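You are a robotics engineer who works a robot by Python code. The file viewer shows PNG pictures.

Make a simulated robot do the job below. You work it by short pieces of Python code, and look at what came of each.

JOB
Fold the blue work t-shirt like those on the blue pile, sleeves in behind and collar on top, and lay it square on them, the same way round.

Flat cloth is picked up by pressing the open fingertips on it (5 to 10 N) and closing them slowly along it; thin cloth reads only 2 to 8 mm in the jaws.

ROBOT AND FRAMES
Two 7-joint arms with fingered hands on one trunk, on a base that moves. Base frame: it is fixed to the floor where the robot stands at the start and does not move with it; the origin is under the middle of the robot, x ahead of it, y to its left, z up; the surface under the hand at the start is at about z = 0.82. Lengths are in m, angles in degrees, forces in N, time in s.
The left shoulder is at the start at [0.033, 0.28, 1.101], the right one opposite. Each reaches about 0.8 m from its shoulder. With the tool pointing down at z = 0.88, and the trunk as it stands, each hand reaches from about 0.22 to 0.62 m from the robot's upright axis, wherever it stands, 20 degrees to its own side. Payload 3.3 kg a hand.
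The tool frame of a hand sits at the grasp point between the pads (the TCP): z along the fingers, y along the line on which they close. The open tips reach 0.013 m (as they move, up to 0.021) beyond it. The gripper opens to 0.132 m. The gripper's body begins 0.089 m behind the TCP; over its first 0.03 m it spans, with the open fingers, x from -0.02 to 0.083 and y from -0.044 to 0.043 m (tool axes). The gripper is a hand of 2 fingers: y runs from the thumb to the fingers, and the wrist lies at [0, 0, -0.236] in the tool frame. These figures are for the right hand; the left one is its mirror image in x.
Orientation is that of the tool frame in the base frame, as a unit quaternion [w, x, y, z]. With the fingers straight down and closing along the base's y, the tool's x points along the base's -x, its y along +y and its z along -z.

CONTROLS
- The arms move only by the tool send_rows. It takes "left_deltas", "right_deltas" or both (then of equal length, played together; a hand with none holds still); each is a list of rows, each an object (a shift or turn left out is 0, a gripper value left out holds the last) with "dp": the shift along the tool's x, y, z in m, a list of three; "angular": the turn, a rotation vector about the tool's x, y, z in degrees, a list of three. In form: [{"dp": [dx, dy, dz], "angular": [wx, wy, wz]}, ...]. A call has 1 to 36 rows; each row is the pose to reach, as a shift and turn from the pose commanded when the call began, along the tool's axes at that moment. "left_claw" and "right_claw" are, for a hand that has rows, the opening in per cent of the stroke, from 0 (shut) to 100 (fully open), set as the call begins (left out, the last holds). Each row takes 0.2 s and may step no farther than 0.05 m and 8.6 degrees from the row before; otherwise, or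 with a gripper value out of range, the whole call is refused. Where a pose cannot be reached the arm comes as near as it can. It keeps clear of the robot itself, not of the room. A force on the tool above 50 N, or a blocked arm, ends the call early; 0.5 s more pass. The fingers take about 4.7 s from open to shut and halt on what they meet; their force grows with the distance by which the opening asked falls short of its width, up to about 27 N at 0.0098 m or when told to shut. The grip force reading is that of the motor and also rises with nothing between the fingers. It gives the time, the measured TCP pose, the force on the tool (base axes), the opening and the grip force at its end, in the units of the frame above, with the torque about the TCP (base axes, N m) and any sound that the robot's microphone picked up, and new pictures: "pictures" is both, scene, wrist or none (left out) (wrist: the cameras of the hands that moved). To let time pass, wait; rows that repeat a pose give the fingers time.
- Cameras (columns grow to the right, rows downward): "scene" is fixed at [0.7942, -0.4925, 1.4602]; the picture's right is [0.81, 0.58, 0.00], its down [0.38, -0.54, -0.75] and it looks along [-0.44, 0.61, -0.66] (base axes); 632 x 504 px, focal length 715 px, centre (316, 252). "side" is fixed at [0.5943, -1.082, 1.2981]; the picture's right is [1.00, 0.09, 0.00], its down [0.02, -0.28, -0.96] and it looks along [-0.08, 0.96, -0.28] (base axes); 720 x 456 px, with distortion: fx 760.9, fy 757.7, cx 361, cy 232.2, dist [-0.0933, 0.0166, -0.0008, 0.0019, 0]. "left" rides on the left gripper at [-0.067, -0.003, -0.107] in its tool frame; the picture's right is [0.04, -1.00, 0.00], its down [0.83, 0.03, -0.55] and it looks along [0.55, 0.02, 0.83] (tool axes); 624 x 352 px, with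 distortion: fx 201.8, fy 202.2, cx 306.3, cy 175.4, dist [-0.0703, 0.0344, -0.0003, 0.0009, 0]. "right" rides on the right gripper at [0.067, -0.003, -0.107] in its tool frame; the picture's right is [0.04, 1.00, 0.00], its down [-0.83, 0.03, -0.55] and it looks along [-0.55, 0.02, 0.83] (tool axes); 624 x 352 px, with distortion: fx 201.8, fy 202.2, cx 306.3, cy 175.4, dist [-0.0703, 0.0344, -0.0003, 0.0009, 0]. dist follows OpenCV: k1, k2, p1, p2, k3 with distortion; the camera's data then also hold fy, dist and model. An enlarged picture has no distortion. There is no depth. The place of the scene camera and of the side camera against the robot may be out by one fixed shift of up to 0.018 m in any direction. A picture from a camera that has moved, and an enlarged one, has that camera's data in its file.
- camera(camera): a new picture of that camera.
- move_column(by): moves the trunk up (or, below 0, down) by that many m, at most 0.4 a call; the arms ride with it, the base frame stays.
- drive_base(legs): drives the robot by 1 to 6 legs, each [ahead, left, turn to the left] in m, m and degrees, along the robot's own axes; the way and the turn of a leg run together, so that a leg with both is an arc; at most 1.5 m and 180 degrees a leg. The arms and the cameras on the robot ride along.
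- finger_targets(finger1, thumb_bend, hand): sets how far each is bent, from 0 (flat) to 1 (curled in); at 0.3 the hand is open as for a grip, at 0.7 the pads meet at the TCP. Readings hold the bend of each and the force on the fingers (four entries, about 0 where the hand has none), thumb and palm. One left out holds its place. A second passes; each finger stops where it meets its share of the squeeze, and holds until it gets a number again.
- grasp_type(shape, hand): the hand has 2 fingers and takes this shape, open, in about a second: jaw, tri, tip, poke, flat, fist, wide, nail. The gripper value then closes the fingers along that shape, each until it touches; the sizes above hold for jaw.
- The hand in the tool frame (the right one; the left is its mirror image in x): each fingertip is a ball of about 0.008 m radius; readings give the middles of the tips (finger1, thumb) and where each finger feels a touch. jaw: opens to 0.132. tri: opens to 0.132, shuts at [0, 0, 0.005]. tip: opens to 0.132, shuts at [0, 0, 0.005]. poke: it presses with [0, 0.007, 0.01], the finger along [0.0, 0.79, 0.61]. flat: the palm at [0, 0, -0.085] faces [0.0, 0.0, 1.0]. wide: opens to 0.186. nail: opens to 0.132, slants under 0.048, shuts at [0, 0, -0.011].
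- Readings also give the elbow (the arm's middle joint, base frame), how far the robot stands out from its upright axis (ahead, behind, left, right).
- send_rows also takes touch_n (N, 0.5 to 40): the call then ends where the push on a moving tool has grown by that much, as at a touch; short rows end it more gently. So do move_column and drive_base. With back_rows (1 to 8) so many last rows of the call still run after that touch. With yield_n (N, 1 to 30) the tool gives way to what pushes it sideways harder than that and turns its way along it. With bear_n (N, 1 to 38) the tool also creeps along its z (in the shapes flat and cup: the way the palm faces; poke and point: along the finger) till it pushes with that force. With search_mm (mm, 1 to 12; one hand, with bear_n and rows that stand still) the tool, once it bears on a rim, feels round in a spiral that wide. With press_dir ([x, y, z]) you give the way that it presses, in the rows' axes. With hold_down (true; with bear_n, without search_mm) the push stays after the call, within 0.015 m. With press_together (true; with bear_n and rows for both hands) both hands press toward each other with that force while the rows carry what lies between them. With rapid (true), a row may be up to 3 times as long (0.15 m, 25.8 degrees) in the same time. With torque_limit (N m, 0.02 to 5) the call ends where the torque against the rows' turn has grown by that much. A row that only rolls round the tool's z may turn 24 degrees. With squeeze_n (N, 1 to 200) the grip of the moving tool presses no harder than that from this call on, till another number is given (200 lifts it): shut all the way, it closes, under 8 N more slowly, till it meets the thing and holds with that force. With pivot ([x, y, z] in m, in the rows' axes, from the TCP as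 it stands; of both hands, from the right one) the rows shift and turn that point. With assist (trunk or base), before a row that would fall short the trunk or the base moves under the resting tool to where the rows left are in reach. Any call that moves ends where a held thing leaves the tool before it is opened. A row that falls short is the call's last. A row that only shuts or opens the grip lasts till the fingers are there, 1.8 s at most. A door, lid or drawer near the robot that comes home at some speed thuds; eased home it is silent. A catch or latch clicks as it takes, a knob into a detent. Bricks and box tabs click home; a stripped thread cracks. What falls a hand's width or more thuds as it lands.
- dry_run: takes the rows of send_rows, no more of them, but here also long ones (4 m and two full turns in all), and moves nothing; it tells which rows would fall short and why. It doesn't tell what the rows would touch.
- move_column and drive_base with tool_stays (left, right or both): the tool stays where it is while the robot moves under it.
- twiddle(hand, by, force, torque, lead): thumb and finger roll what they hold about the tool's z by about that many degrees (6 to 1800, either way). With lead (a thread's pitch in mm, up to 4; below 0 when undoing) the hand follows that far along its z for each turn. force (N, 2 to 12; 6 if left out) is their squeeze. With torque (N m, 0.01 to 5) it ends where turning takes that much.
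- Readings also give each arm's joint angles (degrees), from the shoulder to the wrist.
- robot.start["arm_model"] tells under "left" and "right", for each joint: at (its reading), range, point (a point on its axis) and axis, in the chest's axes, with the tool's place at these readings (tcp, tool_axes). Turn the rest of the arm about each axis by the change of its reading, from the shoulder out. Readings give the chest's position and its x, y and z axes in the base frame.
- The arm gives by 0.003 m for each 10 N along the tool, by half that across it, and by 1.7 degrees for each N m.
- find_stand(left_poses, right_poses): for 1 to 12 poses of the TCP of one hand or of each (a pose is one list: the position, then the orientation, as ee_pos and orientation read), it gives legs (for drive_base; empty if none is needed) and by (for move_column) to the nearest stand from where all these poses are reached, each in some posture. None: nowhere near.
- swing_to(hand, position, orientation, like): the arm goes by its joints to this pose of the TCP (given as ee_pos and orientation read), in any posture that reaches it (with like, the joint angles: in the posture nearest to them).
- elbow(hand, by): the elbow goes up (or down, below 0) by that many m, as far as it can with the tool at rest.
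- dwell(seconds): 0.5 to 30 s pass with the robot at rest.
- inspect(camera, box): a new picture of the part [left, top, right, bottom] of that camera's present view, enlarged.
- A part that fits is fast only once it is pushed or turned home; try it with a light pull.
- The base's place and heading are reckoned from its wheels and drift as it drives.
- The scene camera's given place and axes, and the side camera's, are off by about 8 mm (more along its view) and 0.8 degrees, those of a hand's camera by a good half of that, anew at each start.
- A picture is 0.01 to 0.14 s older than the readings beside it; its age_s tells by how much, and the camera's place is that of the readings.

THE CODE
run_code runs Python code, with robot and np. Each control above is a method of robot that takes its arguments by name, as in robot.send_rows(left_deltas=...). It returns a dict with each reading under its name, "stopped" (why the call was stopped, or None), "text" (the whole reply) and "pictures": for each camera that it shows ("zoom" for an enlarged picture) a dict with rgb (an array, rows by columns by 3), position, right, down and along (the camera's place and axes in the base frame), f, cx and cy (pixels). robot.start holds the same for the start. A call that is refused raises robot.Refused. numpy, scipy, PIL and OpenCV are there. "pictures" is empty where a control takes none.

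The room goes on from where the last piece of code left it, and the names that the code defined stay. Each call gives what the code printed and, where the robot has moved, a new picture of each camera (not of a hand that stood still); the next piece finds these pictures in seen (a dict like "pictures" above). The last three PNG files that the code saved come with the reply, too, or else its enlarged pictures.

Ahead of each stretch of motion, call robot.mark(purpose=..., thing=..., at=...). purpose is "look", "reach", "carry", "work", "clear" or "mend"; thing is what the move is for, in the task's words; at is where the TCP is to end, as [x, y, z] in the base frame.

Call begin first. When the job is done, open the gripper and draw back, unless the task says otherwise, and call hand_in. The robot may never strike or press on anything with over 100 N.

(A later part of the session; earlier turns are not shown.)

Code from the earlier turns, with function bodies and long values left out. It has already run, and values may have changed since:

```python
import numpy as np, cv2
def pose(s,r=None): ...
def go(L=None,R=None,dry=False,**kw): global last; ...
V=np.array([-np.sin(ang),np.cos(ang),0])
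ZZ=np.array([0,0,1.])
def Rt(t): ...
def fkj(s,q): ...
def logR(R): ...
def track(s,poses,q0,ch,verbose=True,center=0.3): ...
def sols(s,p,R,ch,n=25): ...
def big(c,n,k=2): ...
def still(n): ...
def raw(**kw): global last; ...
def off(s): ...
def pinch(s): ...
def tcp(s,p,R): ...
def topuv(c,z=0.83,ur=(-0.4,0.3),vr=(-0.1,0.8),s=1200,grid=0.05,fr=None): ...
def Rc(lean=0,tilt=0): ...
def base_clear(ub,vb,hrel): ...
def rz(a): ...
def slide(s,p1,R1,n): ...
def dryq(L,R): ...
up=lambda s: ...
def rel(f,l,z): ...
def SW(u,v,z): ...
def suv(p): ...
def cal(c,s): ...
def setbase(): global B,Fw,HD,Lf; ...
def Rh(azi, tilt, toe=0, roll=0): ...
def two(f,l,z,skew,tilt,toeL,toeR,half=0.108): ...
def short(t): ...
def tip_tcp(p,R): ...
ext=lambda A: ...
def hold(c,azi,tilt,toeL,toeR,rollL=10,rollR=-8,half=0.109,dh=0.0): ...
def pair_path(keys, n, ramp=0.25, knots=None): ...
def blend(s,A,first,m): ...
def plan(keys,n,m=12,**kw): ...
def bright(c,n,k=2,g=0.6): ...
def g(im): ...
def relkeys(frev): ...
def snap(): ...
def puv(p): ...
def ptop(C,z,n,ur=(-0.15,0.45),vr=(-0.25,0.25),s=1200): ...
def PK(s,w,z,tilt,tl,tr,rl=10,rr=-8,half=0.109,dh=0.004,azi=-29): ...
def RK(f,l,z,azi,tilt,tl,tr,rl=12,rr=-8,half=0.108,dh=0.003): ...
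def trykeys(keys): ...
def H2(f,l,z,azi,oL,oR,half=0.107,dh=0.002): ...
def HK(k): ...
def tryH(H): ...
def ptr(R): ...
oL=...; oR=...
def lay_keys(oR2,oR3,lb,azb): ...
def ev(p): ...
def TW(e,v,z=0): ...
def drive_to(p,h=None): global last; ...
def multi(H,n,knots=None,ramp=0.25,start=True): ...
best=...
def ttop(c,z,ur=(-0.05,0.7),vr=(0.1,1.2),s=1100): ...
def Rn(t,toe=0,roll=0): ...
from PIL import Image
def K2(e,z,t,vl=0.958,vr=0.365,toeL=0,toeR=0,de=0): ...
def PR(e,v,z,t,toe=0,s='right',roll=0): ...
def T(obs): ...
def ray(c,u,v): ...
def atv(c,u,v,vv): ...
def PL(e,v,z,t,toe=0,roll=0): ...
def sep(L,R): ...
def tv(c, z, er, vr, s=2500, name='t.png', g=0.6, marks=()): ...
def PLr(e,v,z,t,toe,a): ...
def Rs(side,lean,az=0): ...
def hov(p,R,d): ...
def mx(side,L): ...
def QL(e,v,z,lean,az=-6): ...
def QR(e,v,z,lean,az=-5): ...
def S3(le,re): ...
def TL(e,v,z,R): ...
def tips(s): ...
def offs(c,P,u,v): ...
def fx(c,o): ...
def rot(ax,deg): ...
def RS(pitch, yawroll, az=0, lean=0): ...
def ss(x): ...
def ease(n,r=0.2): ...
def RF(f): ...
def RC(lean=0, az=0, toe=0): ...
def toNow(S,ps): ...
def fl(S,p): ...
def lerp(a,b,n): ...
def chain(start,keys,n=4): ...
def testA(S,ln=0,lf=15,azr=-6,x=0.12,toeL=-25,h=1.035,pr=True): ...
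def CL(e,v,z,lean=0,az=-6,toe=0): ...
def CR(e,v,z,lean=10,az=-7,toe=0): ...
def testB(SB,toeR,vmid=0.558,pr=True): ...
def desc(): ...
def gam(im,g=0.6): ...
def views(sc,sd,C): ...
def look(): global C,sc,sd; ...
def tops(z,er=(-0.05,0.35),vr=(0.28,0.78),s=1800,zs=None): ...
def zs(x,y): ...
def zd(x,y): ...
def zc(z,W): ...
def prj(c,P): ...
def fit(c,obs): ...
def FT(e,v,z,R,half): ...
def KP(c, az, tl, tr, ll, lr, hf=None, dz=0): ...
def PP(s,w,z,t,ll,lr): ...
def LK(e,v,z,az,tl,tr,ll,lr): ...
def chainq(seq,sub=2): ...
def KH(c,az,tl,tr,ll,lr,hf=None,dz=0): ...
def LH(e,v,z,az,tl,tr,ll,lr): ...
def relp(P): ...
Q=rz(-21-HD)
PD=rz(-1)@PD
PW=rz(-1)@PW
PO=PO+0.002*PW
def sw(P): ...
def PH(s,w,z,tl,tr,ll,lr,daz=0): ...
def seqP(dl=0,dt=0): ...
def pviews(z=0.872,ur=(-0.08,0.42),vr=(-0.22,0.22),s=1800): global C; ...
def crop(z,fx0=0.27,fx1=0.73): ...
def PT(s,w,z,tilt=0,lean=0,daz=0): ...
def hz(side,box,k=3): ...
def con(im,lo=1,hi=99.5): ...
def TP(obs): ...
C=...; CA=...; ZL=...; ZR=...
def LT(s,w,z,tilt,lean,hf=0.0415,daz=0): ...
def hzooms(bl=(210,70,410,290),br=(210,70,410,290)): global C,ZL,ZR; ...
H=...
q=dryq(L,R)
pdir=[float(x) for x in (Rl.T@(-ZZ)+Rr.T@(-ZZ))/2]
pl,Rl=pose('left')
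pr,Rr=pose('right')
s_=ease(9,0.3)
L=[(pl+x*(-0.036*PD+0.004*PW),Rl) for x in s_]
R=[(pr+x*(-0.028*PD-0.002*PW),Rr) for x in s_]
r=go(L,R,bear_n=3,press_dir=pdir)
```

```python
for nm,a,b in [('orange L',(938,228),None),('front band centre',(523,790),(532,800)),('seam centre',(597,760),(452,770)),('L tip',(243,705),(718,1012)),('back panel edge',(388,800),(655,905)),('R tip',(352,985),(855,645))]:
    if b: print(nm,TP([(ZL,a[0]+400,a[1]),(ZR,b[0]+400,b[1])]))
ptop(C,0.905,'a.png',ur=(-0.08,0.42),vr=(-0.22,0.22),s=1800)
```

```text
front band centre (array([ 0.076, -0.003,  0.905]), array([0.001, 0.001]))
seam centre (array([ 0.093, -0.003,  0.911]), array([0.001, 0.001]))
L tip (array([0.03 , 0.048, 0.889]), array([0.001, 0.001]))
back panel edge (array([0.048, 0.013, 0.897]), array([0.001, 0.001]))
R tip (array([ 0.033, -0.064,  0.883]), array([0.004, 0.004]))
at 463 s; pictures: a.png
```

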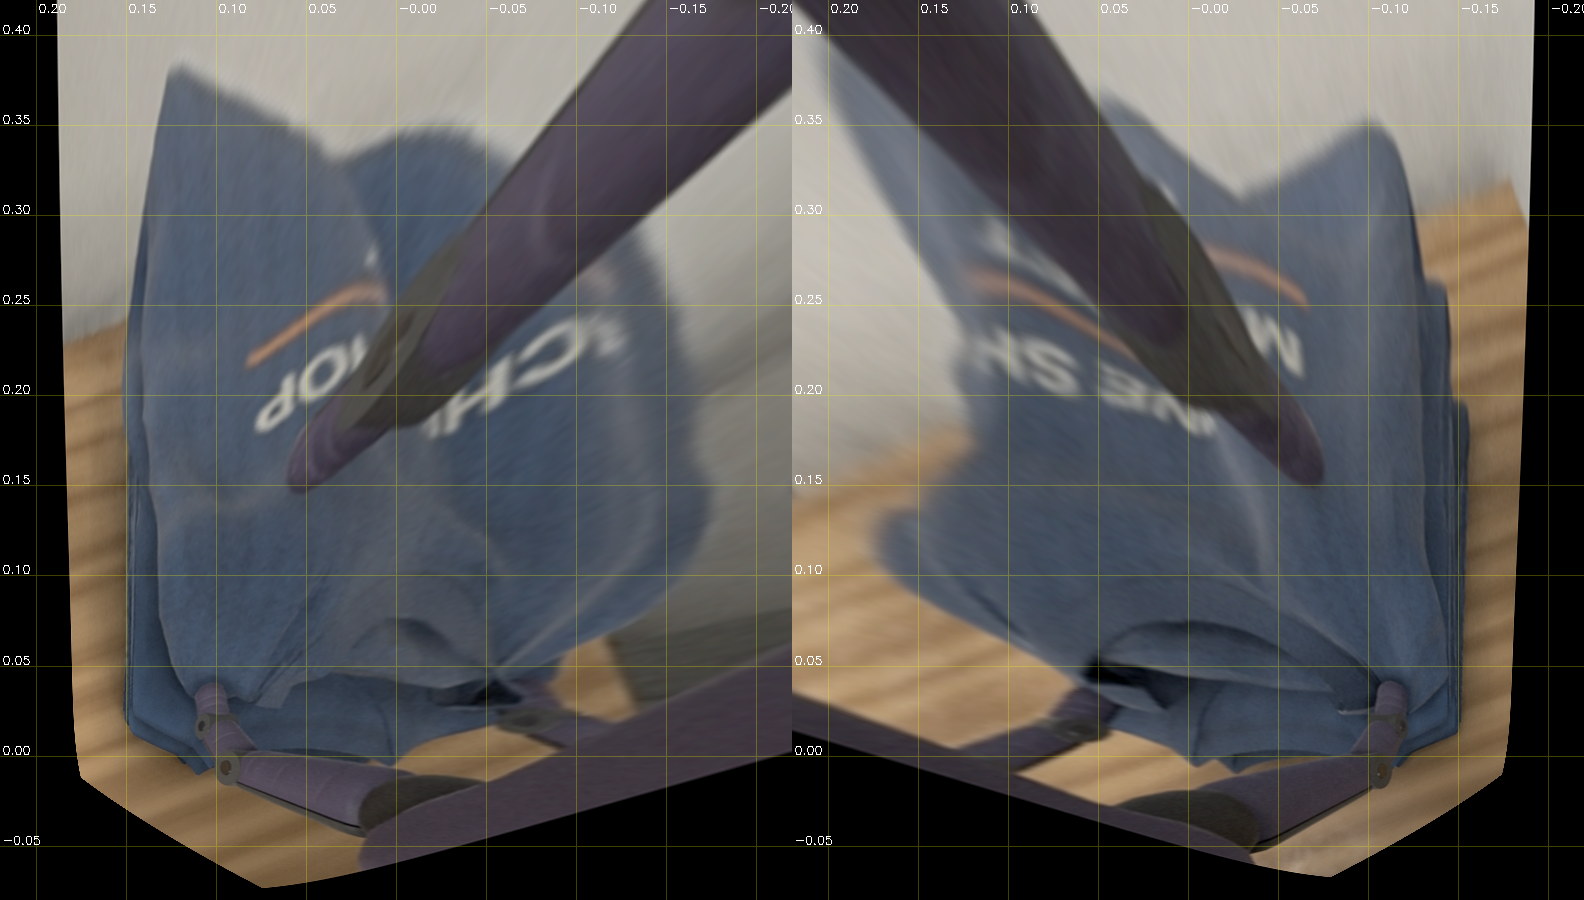

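```python
H=[(LT(0.034,0.093,0.905,41,3),LT(0.037,-0.106,0.905,41,-3)),
   (PT(0.055,0.112,0.985,26,0),PT(0.055,-0.12,0.985,26,0)),
   (PT(0.05,0.125,1.02,16,0),PT(0.05,-0.128,1.02,16,0))]
L,R=multi(H,12,ramp=0.35)
q=dryq(L,R); print(mx('left',L),mx('right',R),q)
robot.mark(purpose='clear',thing='blue work t-shirt',at=[float(x) for x in H[-1][0][0]])
if 'every' in q:
    r=go(L,R)
    C=snap(); ptop(C,0.90,'c.png',ur=(-0.08,0.42),vr=(-0.22,0.22),s=1800)
    ZL=hz('left',[240,60,510,260]); ZR=hz('right',[105,55,375,255])
    Image.fromarray(con(ZL['rgb'])[:,200:1700]).save('a.png'); Image.fromarray(con(ZR['rgb'])[:,200:1700]).save('b.png')
```

```text
[0.013 3.431] [0.013 3.431] every row is in reach
t 469.6 stopped None
left [0.6018, -0.661, 1.0244] z [ 0.24 -0.13 -0.96] F [0.2, -0.1, 0.0] w 0.0669 g 0.1 tips [[-0.0002, 0.0408, 0.0044], [-0.0007, -0.0422, 0.0053]] q [137.6, 8.1, -120.1, 73.1, -71.6, 34.7, -35.1]
right [0.4753, -0.8793, 1.0242] z [ 0.23 -0.13 -0.96] F [0.9, 0.3, 0.0] w 0.0667 g 0.1 tips [[-0.0002, 0.0423, 0.0048], [0.0001, -0.0411, 0.0044]] q [142.2, -5.0, -120.8, 74.5, -68.8, 40.1, -4.5]
base [0.067, -0.6251, -21.2] chest [0.0821, -0.6327, 1.0997] [0.9303, -0.3611, -0.0645]
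at 470 s; pictures: scene, right, left, side, c.png, a.png, b.png
```

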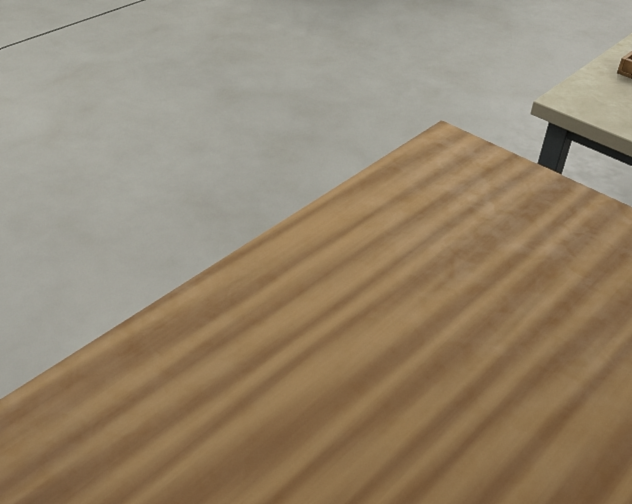

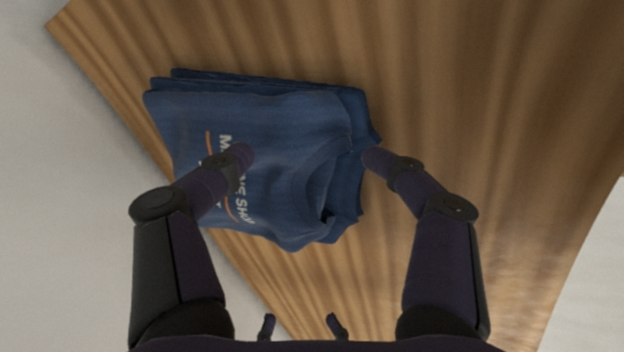

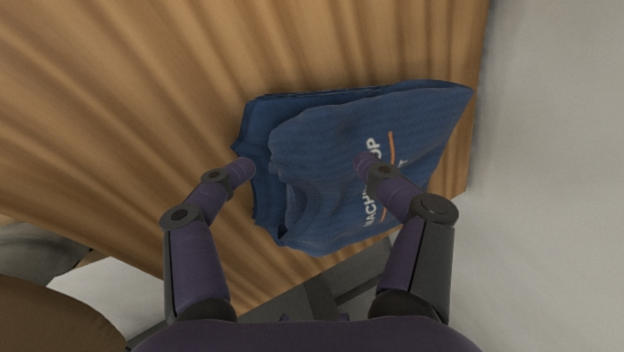

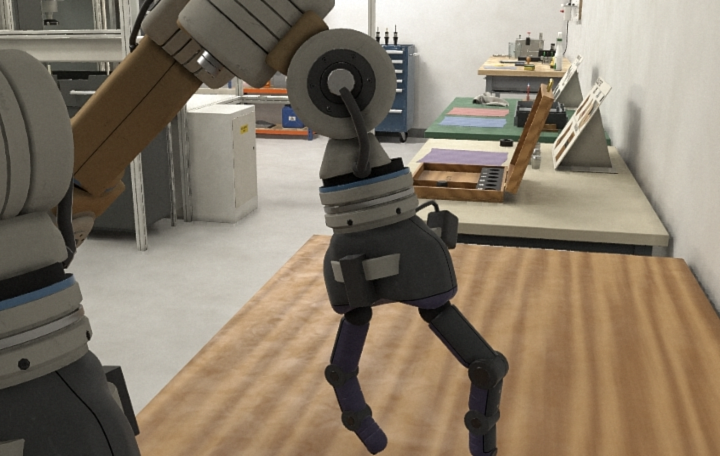

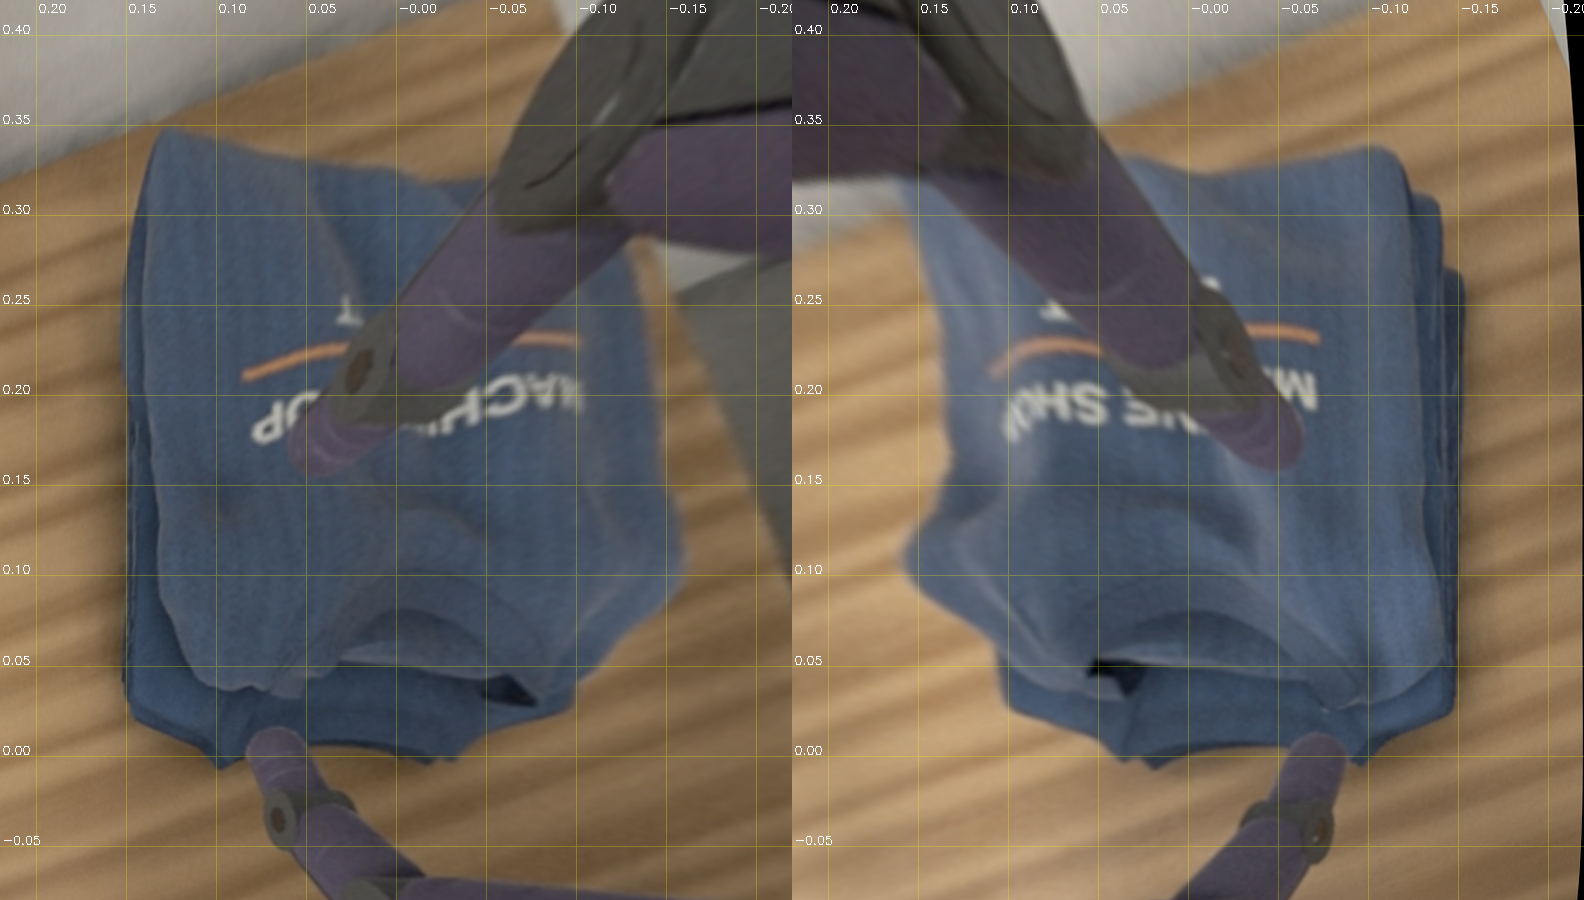

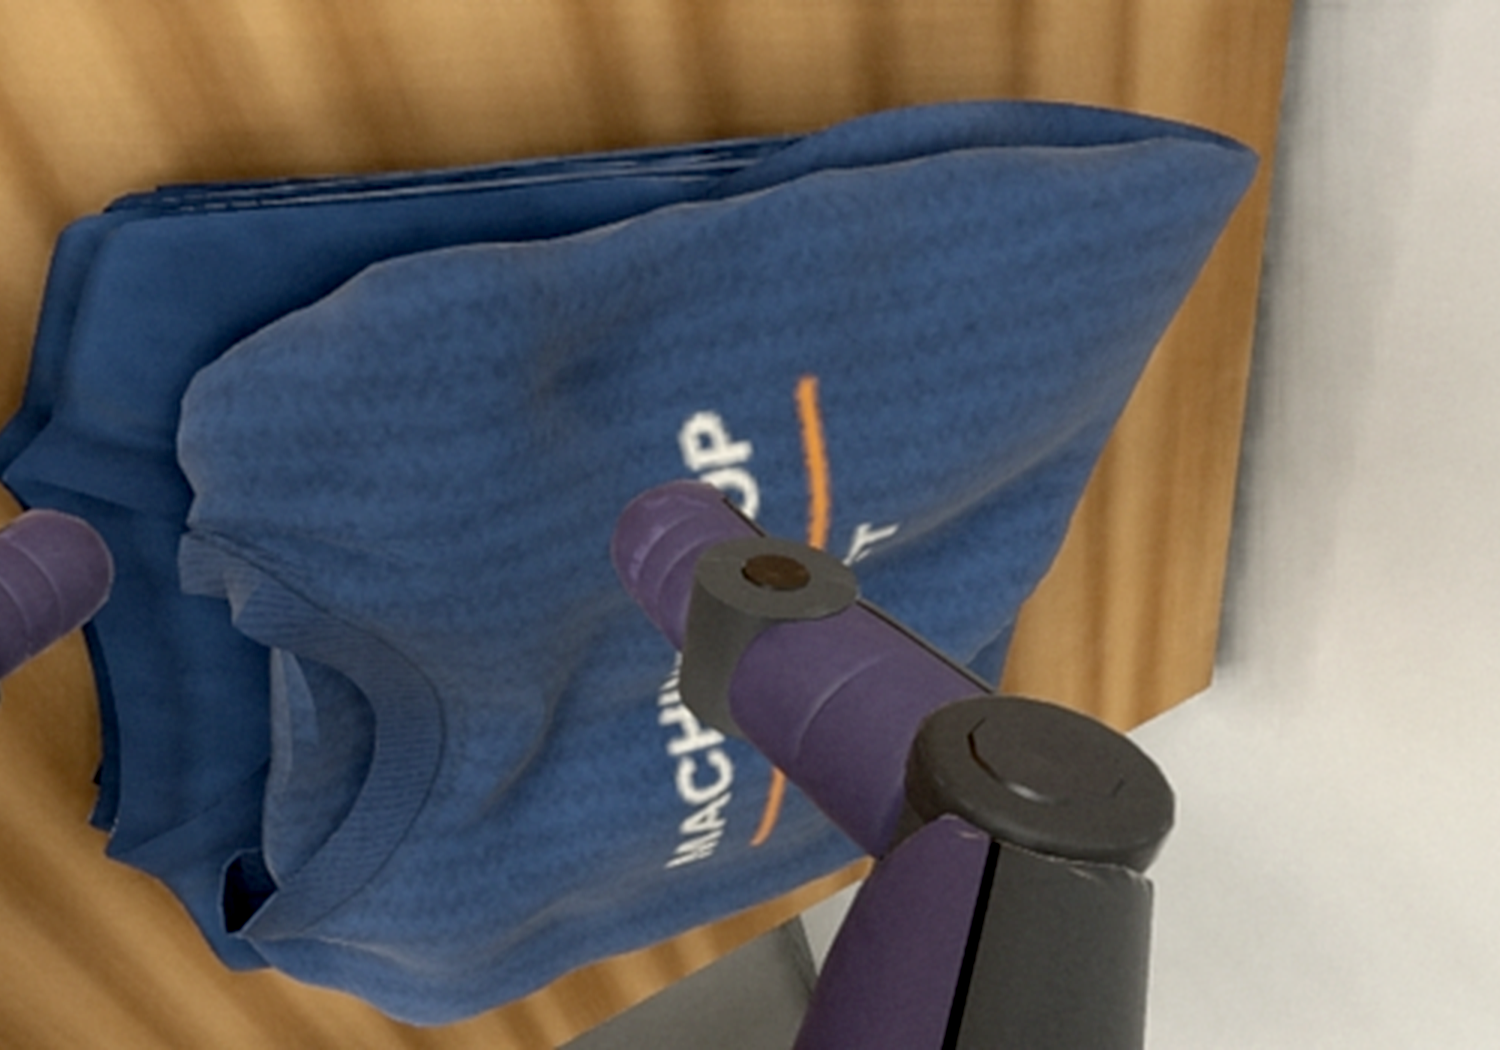

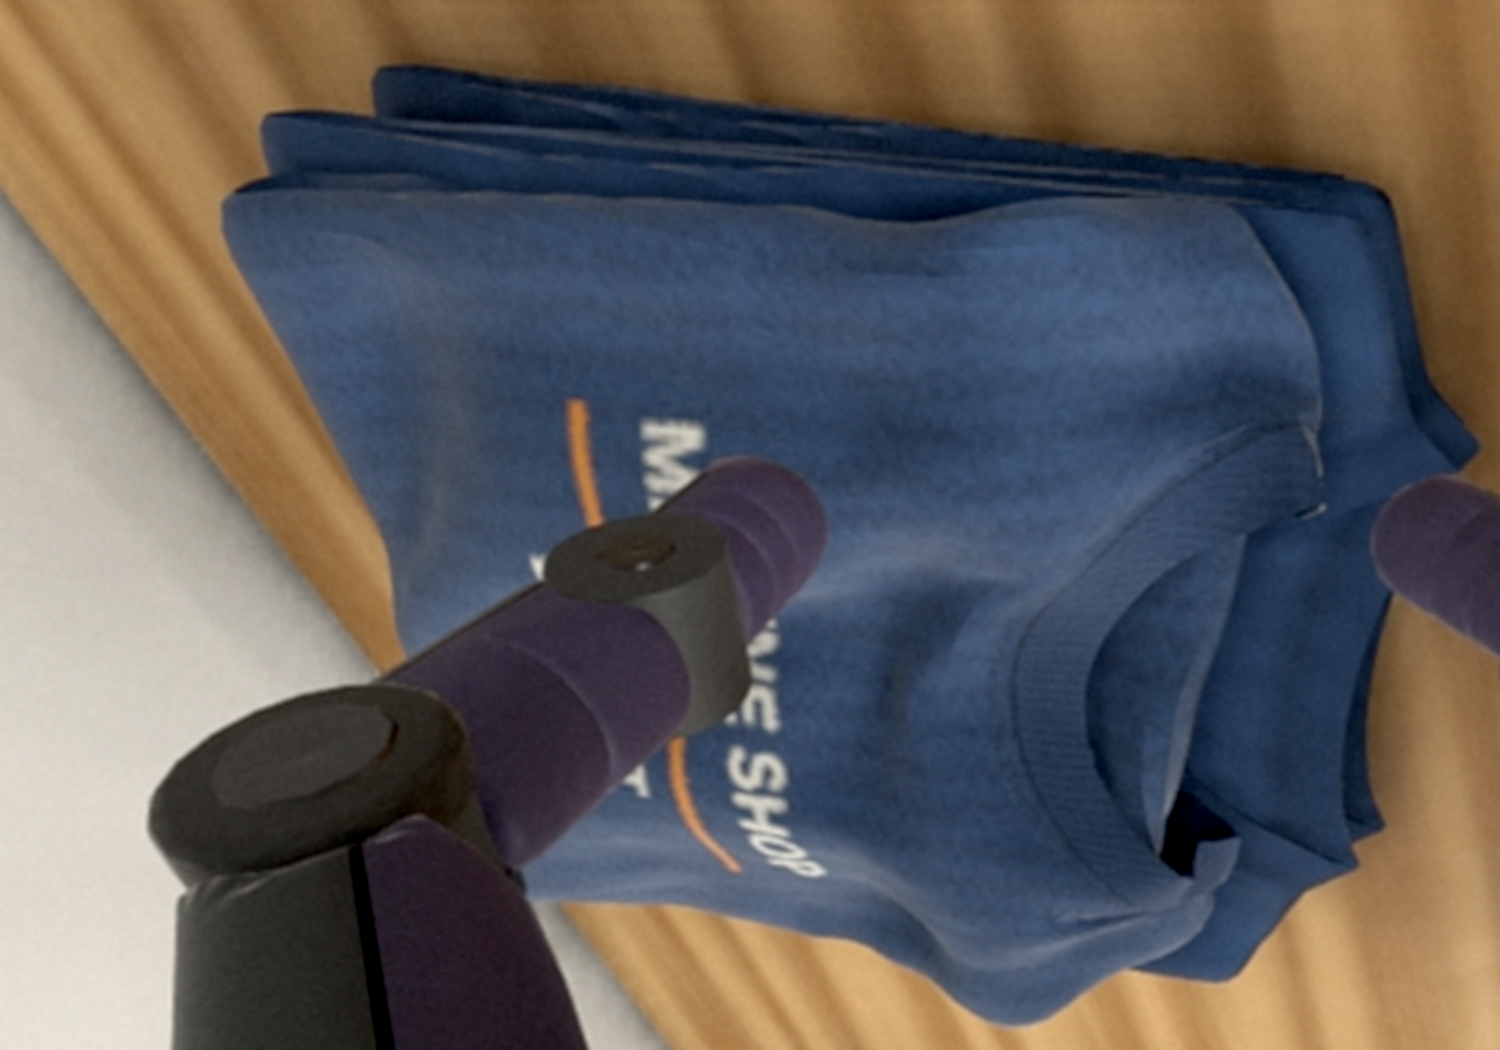

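```python
for nm,a,b in [('orange L',(807,378),(738,870)),('orange R',(757,843),(576,402)),('P',(690,425),(820,862)),('M',(672,865),(700,425)),('T',(893,525),(645,793)),('front band',(376,720),(1087,690)),('seam c',(441,720),(1012,690)),('L tip',(182,590),(1235,840)),('R tip',(225,865),(1322,510)),('R band seam',(245,935),(1310,428)),('L bump',(400,290),(1010,1020)),('R bump',(425,1020),(1090,215)),('back edge',(272,700),(1180,770))]:
    print(nm,TP([(ZL,a[0]+200,a[1]),(ZR,b[0]+200,b[1])]))
print('far L corner',TP([(CA['left'],513,78),(C['left'],474,90)]),'far R',TP([(CA['right'],105,88),(C['right'],143,95)]))
print(sw(np.array(C['left']['position'])),sw(np.array(C['right']['position'])))
```

```text
orange L (array([0.2  , 0.091, 0.914]), array([0., 0.]))
orange R (array([ 0.214, -0.081,  0.918]), array([0.001, 0.001]))
P (array([0.17 , 0.081, 0.91 ]), array([0., 0.]))
M (array([ 0.18 , -0.08 ,  0.918]), array([0., 0.]))
T (array([0.223, 0.051, 0.927]), array([0.003, 0.003]))
front band (array([ 0.082, -0.006,  0.897]), array([0.001, 0.001]))
seam c (array([ 0.101, -0.005,  0.904]), array([0., 0.]))
L tip (array([0.032, 0.047, 0.889]), array([0., 0.]))
R tip (array([ 0.028, -0.067,  0.882]), array([0.003, 0.003]))
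R band seam (array([ 0.032, -0.092,  0.892]), array([0.001, 0.001]))
L bump (array([0.093, 0.128, 0.917]), array([0.004, 0.004]))
R bump (array([ 0.087, -0.138,  0.91 ]), array([0.005, 0.005]))
back edge (array([0.051, 0.013, 0.901]), array([0.001, 0.001]))
far L corner (array([0.343, 0.131, 0.904]), array([0., 0.])) far R (array([ 0.303, -0.12 ,  0.922]), array([0.001, 0.001]))
[0.024 0.194 1.134] [ 0.023 -0.185  1.128]
at 470 s; pictures: none, as the robot has not moved
```

```python
C=snap()
print(pose('left'),pose('right'))
from PIL import Image
ims=[C['left']['rgb'],C['right']['rgb']]
im=np.vstack(ims)
Image.fromarray(im).resize((im.shape[1]*2,im.shape[0]*2),Image.LANCZOS).save('both.png')
```

```text
(array([ 0.6018, -0.661 ,  1.0244]), array([[-0.50099705, -0.83093052,  0.24198437],
       [-0.86540538,  0.48379764, -0.13043535],
       [-0.00868875, -0.27476229, -0.96147293]])) (array([ 0.4753, -0.8793,  1.0242]), array([[-0.49650138, -0.83646845,  0.23196317],
       [-0.86803503,  0.47882922, -0.13129266],
       [-0.00124858, -0.26653914, -0.96382329]]))
at 470 s; pictures: both.png
```

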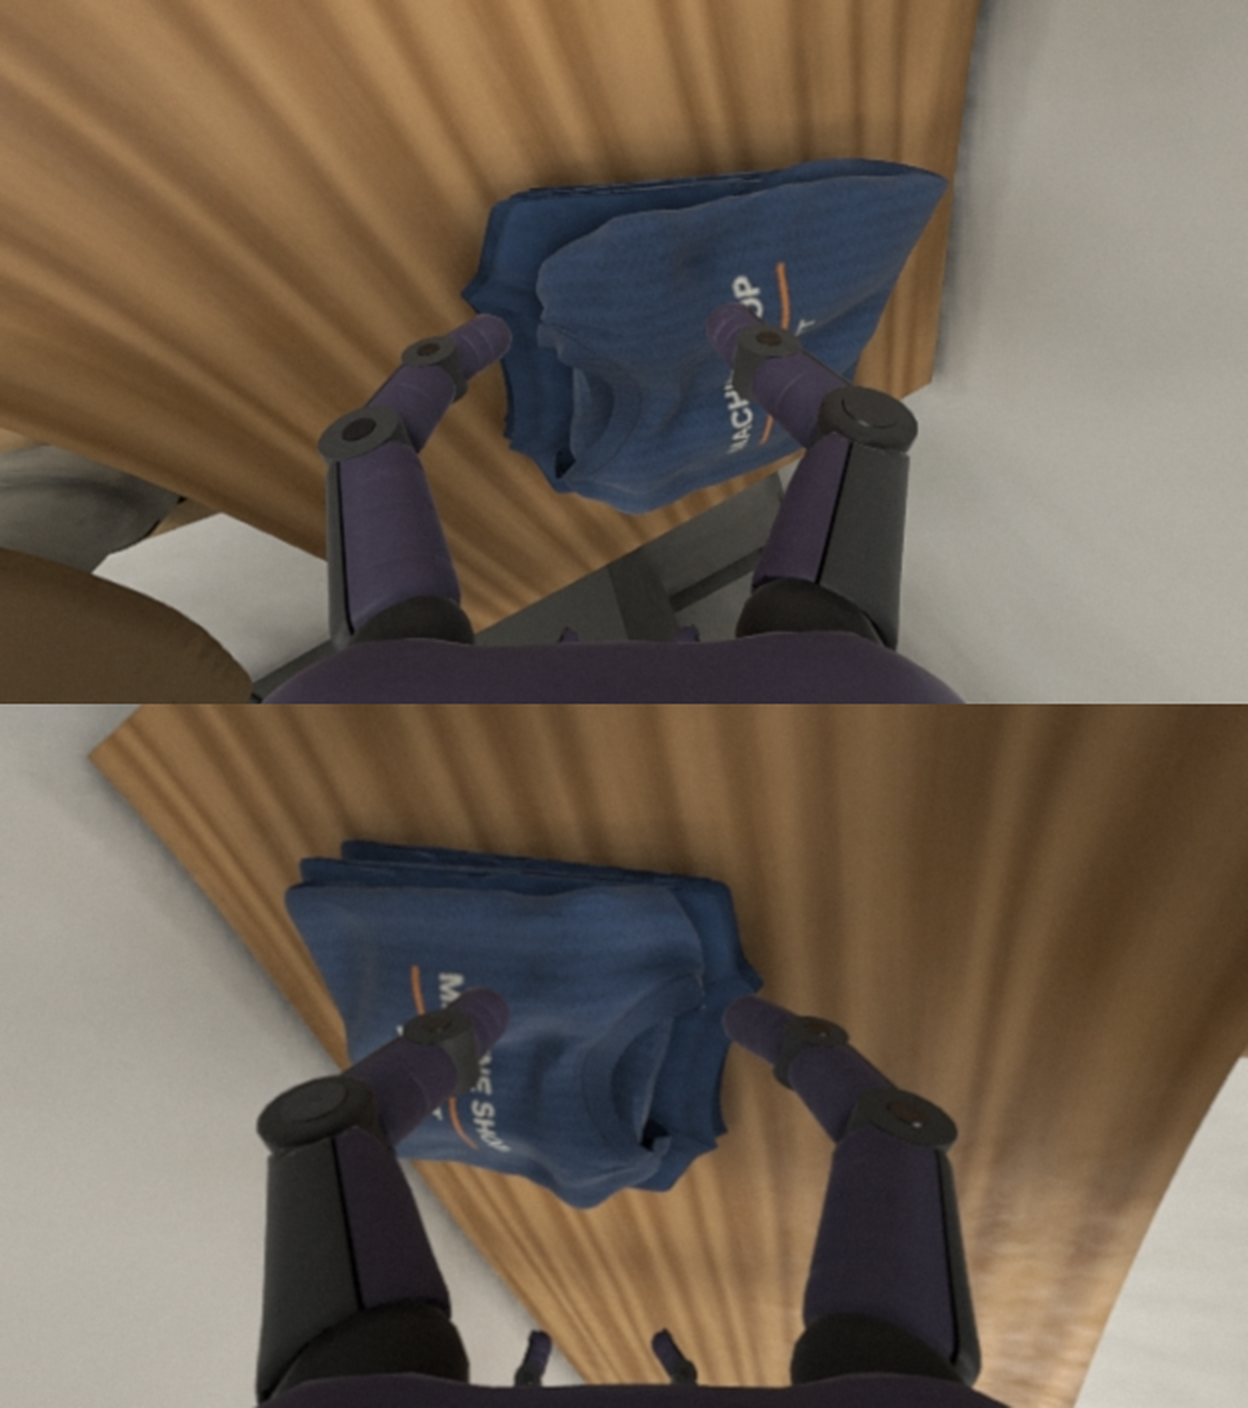

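```python
a=hz('left',(220,60,490,270))
b=hz('right',(130,50,400,260))
print(type(a))
try:
    print(a.shape)
except Exception as e: print(e, a.keys() if hasattr(a,'keys') else a)
```

```text
<class 'dict'>
'dict' object has no attribute 'shape' dict_keys(['position', 'right', 'down', 'along', 'f', 'cx', 'cy', 'age_s', 'rgb', 'fy', 'dist'])
at 470 s; pictures: 926_zoom.png, 927_zoom.png
```

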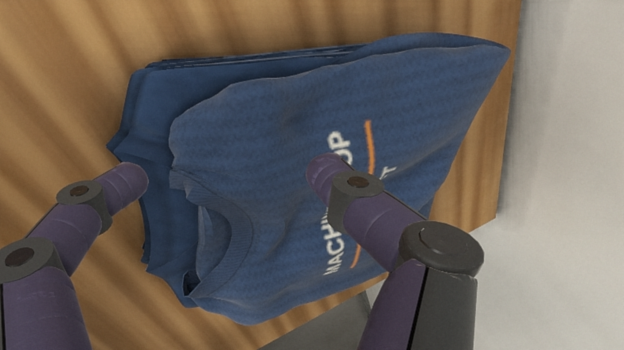

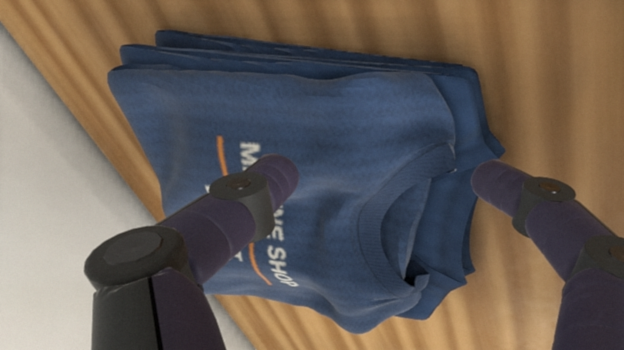

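```python
def big(side,box,name,k=2):
    z=hz(side,box)
    im=con(z['rgb'])
    im=np.asarray(im)
    Image.fromarray(im.astype(np.uint8)).resize((im.shape[1]*k,im.shape[0]*k),Image.LANCZOS).save(name)
    return z
zl=big('left',(225,80,385,265),'zl.png',3)
zr=big('right',(240,70,400,260),'zr.png',3)
print(zl['rgb'].shape,zr['rgb'].shape)
```

```text
(1050, 1872, 3) (1050, 1872, 3)
at 470 s; pictures: 928_zoom.png, 929_zoom.png
```

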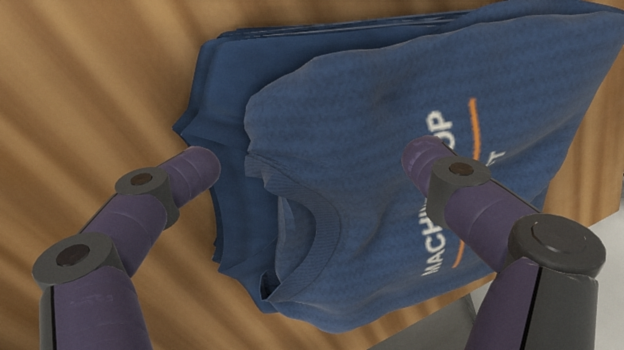

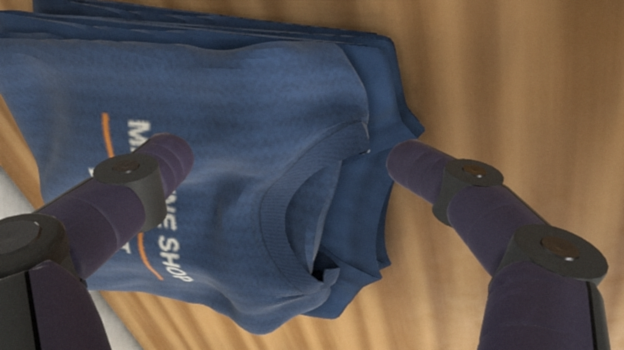

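```python
import os
print(os.getcwd())
Image.fromarray(np.asarray(con(zl['rgb'][50:1030,500:1400])).astype(np.uint8)).save('zl2.png')
Image.fromarray(np.asarray(con(zr['rgb'][50:1030,500:1400])).astype(np.uint8)).save('zr2.png')
```

```text
/workdir/runs/start0
at 470 s; pictures: zl2.png, zr2.png
```

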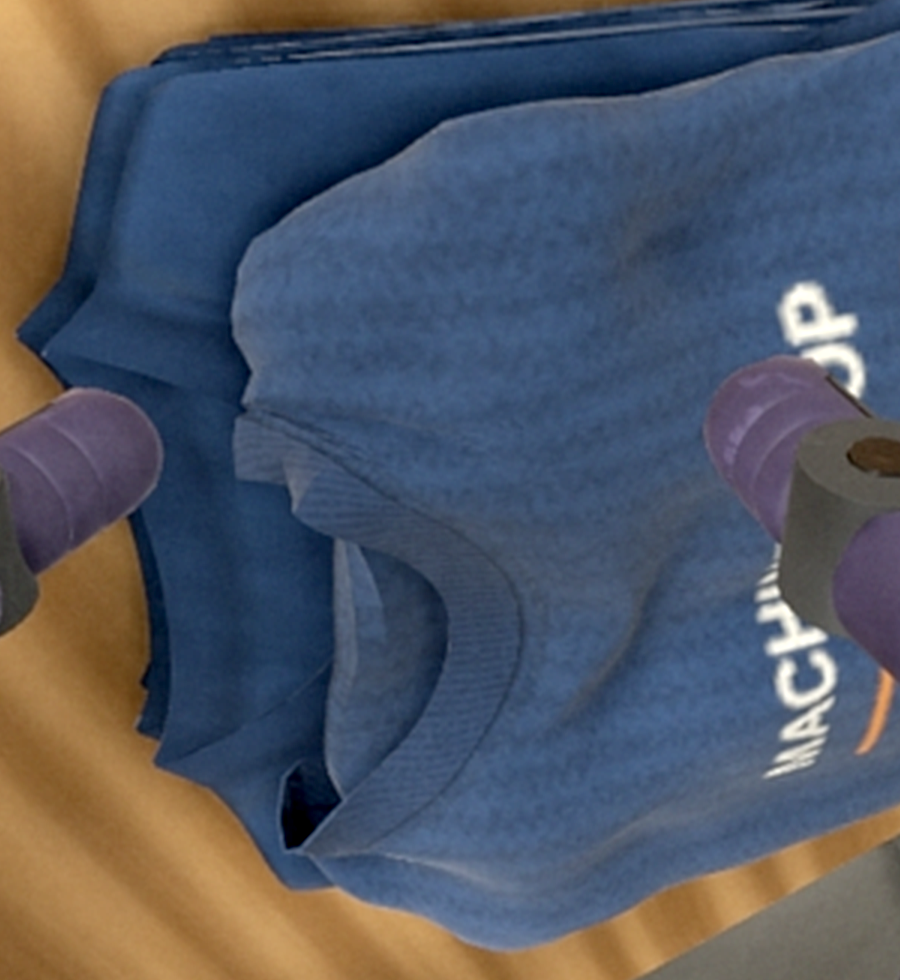

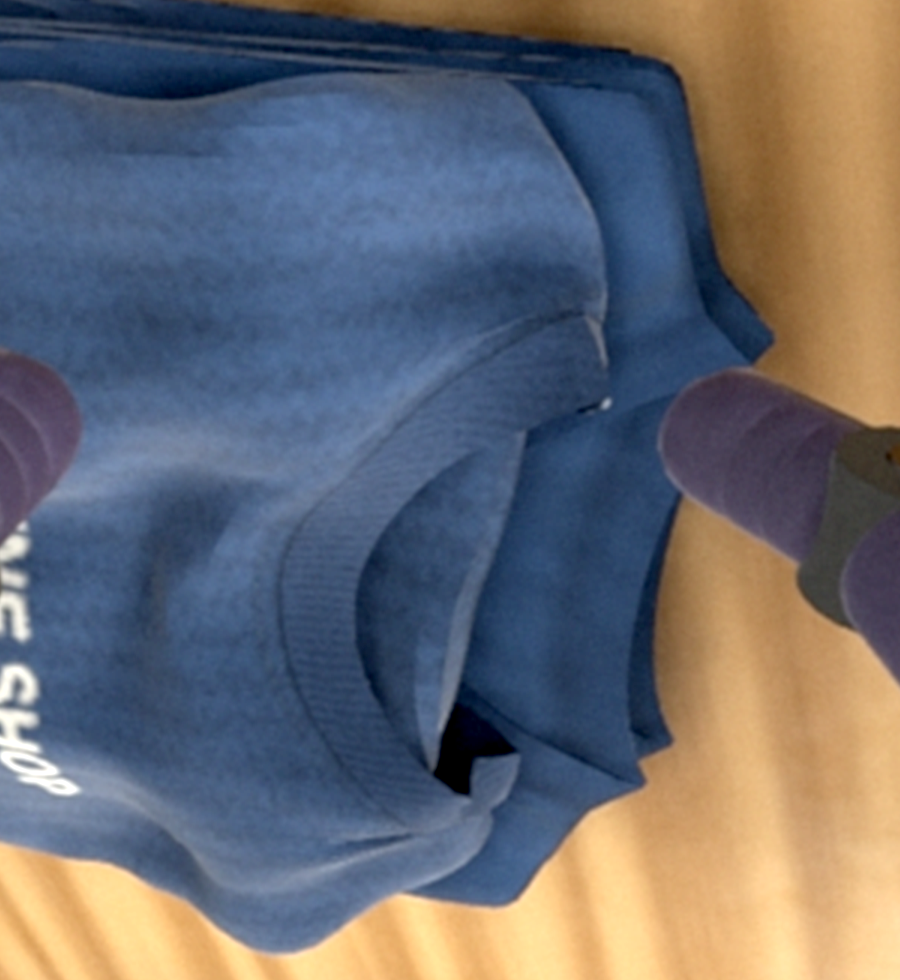

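```python
import cv2
def tiles(side,boxes):
    return [hz(side,b) for b in boxes]
TL=tiles('left',[(250,70,400,160),(350,70,490,160),(250,130,400,215),(340,130,480,215),(255,180,405,265)])
TR=tiles('right',[(135,65,275,150),(230,65,375,150),(150,120,290,205),(230,120,375,205),(190,175,360,262)])
print([t['rgb'].shape for t in TL+TR],[round(t['f']) for t in TL+TR])
print(PO,PD,PW)
print(sw(PO), sw(np.array(PO)+np.array(PD)*0.1), sw(np.array(PO)+np.array(PW)*0.1))
```

```text
[(1050, 1872, 3), (1050, 1872, 3), (1050, 1872, 3), (1050, 1872, 3), (1050, 1872, 3), (1050, 1872, 3), (1050, 1872, 3), (1050, 1872, 3), (1050, 1872, 3), (1050, 1872, 3)] [2291, 2273, 2460, 2416, 2434, 2385, 2418, 2416, 2465, 2166]
[ 0.49694519 -0.74454686  0.        ] [ 0.8660254 -0.5        0.       ] [0.5       0.8660254 0.       ]
[0. 0. 0.] [ 0.1 -0.   0. ] [0.  0.1 0. ]
at 470 s; pictures: 937_zoom.png, 938_zoom.png, 939_zoom.png
```

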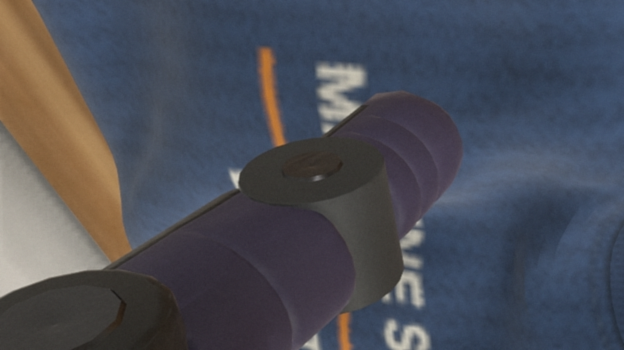

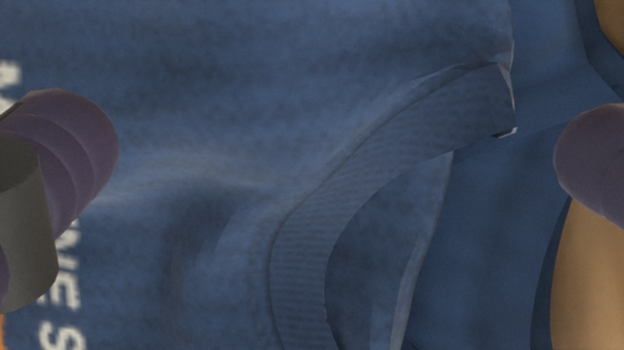

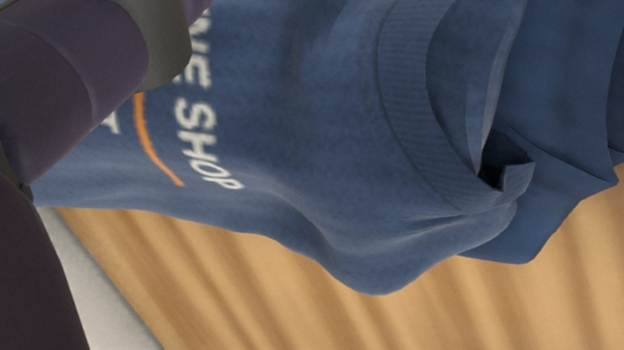

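```python
from scipy import ndimage as ndi
def ortho(T,z,sr=(-0.03,0.37),wr=(-0.17,0.17),res=1500,ds=0.0,gray=True):
    ns=int((sr[1]-sr[0])*res); nw=int((wr[1]-wr[0])*res)
    S=sr[1]-np.arange(ns)/res+ds; W=wr[1]-np.arange(nw)/res
    S,W=np.meshgrid(S,W,indexing='ij')
    P=PO[None,None]+S[...,None]*PD+W[...,None]*PW
    P[...,2]=z
    out=np.zeros((ns,nw) if gray else (ns,nw,3),np.float32); wt=np.zeros((ns,nw),np.float32)
    for t in T:
        d=P-np.array(t['position'])
        a=d@np.array(t['along'])
        u=(d@np.array(t['right']))/a*t['f']+t['cx']; v=(d@np.array(t['down']))/a*t.get('fy',t['f'])+t['cy']
        H,Wd=t['rgb'].shape[:2]
        m=np.clip(np.minimum(np.minimum(u,Wd-1-u),np.minimum(v,H-1-v))/60,0,1).astype(np.float32)*(a>0)
        src=t['g'] if gray else t['rgb'].astype(np.float32)
        im=cv2.remap(src,u.astype(np.float32),v.astype(np.float32),cv2.INTER_LINEAR)
        out+=im*(m if gray else m[...,None]); wt+=m
    return out/(np.maximum(wt,1e-6) if gray else np.maximum(wt,1e-6)[...,None]), wt>0
for t in TL+TR:
    g=t['rgb'].astype(np.float32).mean(2)
    t['g']=cv2.GaussianBlur(g,(0,0),2)
oL,_=ortho(TL,0.905,gray=False); oR,_=ortho(TR,0.905,gray=False)
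Image.fromarray(np.clip(np.hstack([oL,oR])*1.6,0,255).astype(np.uint8)).save('ortho.png')
def bp(x): return cv2.GaussianBlur(x,(0,0),1.2)-cv2.GaussianBlur(x,(0,0),5)
Zs=np.arange(0.866,0.945,0.001)
AL=[bp(ortho(TL,z)[0]) for z in Zs]; AR=[bp(ortho(TR,z)[0]) for z in Zs]
def nrm(x): 
    x=np.clip(x,-3,3); return x/np.sqrt(cv2.GaussianBlur(x*x,(0,0),9)+0.02)
AL=[nrm(x) for x in AL]; AR=[nrm(x) for x in AR]
best=None
for sh in range(-9,10):
    V=np.array([cv2.GaussianBlur(a*np.roll(b,sh,0),(0,0),9) for a,b in zip(AL,AR)])
    sc=V.max(0)[150:480,100:400].mean()
    print(sh,round(sc,3),end='; ')
    if best is None or sc>best[0]: best=(sc,sh,V)
V=best[2]
Zm=Zs[V.argmax(0)]; Q=V.max(0)
col=cv2.applyColorMap(np.clip((Zm-0.87)/0.07*255,0,255).astype(np.uint8),cv2.COLORMAP_JET)[...,::-1]
col=(col*np.clip(Q/0.5,0,1)[...,None]**2).astype(np.uint8)
Image.fromarray(col).resize((1020,1200)).save('hm.png')
```

```text
Traceback (most recent call last):
  File "code226", line 22, in <module>
    oL,_=ortho(TL,0.905,gray=False); oR,_=ortho(TR,0.905,gray=False)
         ~~~~~^^^^^^^^^^^^^^^^^^^^^
  File "code226", line 12, in ortho
    u=(d@np.array(t['right']))/a*t['f']+t['cx']; v=(d@np.array(t['down']))/a*t.get('fy',t['f'])+t['cy']
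                                                   ~~~~~~~~~~~~~~~~~~~~~~~~~^~~~~~~~~~~~~~~~~~~
TypeError: unsupported operand type(s) for *: 'float' and 'NoneType'
at 470 s; pictures: none, as the robot has not moved
```

```python
for t in TL+TR: t['fy']=t['f']
oL,_=ortho(TL,0.905,gray=False); oR,_=ortho(TR,0.905,gray=False)
Image.fromarray(np.clip(np.hstack([oL,oR])*1.6,0,255).astype(np.uint8)).save('ortho.png')
def bp(x): return cv2.GaussianBlur(x,(0,0),1.2)-cv2.GaussianBlur(x,(0,0),5)
Zs=np.arange(0.866,0.945,0.001)
AL=[bp(ortho(TL,z)[0]) for z in Zs]; AR=[bp(ortho(TR,z)[0]) for z in Zs]
def nrm(x): 
    x=np.clip(x,-3,3); return x/np.sqrt(cv2.GaussianBlur(x*x,(0,0),9)+0.02)
AL=[nrm(x) for x in AL]; AR=[nrm(x) for x in AR]
best=None
for sh in range(-9,10):
    V=np.array([cv2.GaussianBlur(a*np.roll(b,sh,0),(0,0),9) for a,b in zip(AL,AR)])
    sc=V.max(0)[150:480,100:400].mean()
    print(sh,round(float(sc),3),end='; ')
    if best is None or sc>best[0]: best=(sc,sh,V)
V=best[2]
Zm=Zs[V.argmax(0)]; Q=V.max(0)
col=cv2.applyColorMap(np.clip((Zm-0.87)/0.07*255,0,255).astype(np.uint8),cv2.COLORMAP_JET)[...,::-1]
col=(col*np.clip(Q/0.5,0,1)[...,None]**2).astype(np.uint8)
Image.fromarray(col).resize((765,900)).save('hm.png')
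```

```text
-9 0.363; -8 0.362; -7 0.362; -6 0.366; -5 0.374; -4 0.384; -3 0.393; -2 0.394; -1 0.388; 0 0.379; 1 0.371; 2 0.365; 3 0.361; 4 0.359; 5 0.359; 6 0.357; 7 0.356; 8 0.354; 9 0.352;
at 470 s; pictures: ortho.png, hm.png
```

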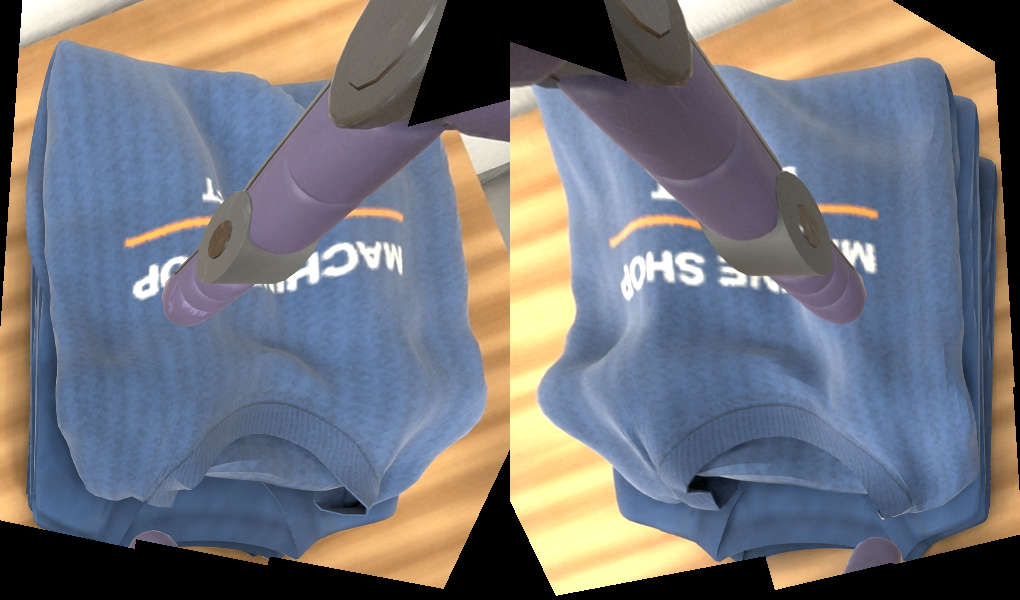

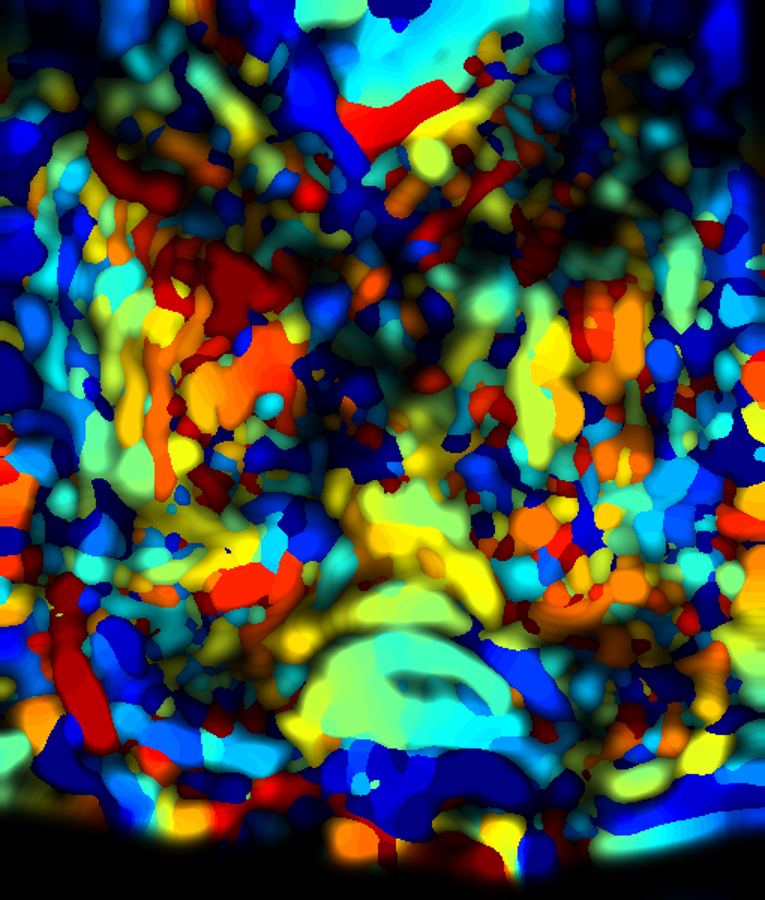

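```python
def crop(side,box):
    z=hz(side,box); z['fy']=z['f']; return z
ZL=crop('left',(262,150,330,255))
ZR=crop('right',(285,125,362,240))
def gam(im): return (np.clip(im.astype(np.float32)/150,0,1)**0.6*255).astype(np.uint8)
Image.fromarray(gam(ZL['rgb'][:,550:1350])).save('zl3.png')
Image.fromarray(gam(ZR['rgb'][:,550:1350])).save('zr3.png')
print(ZL['f'],ZR['f'])
```

```text
2000.1000000000001 1827.6000000000001
at 470 s; pictures: zl3.png, zr3.png
```

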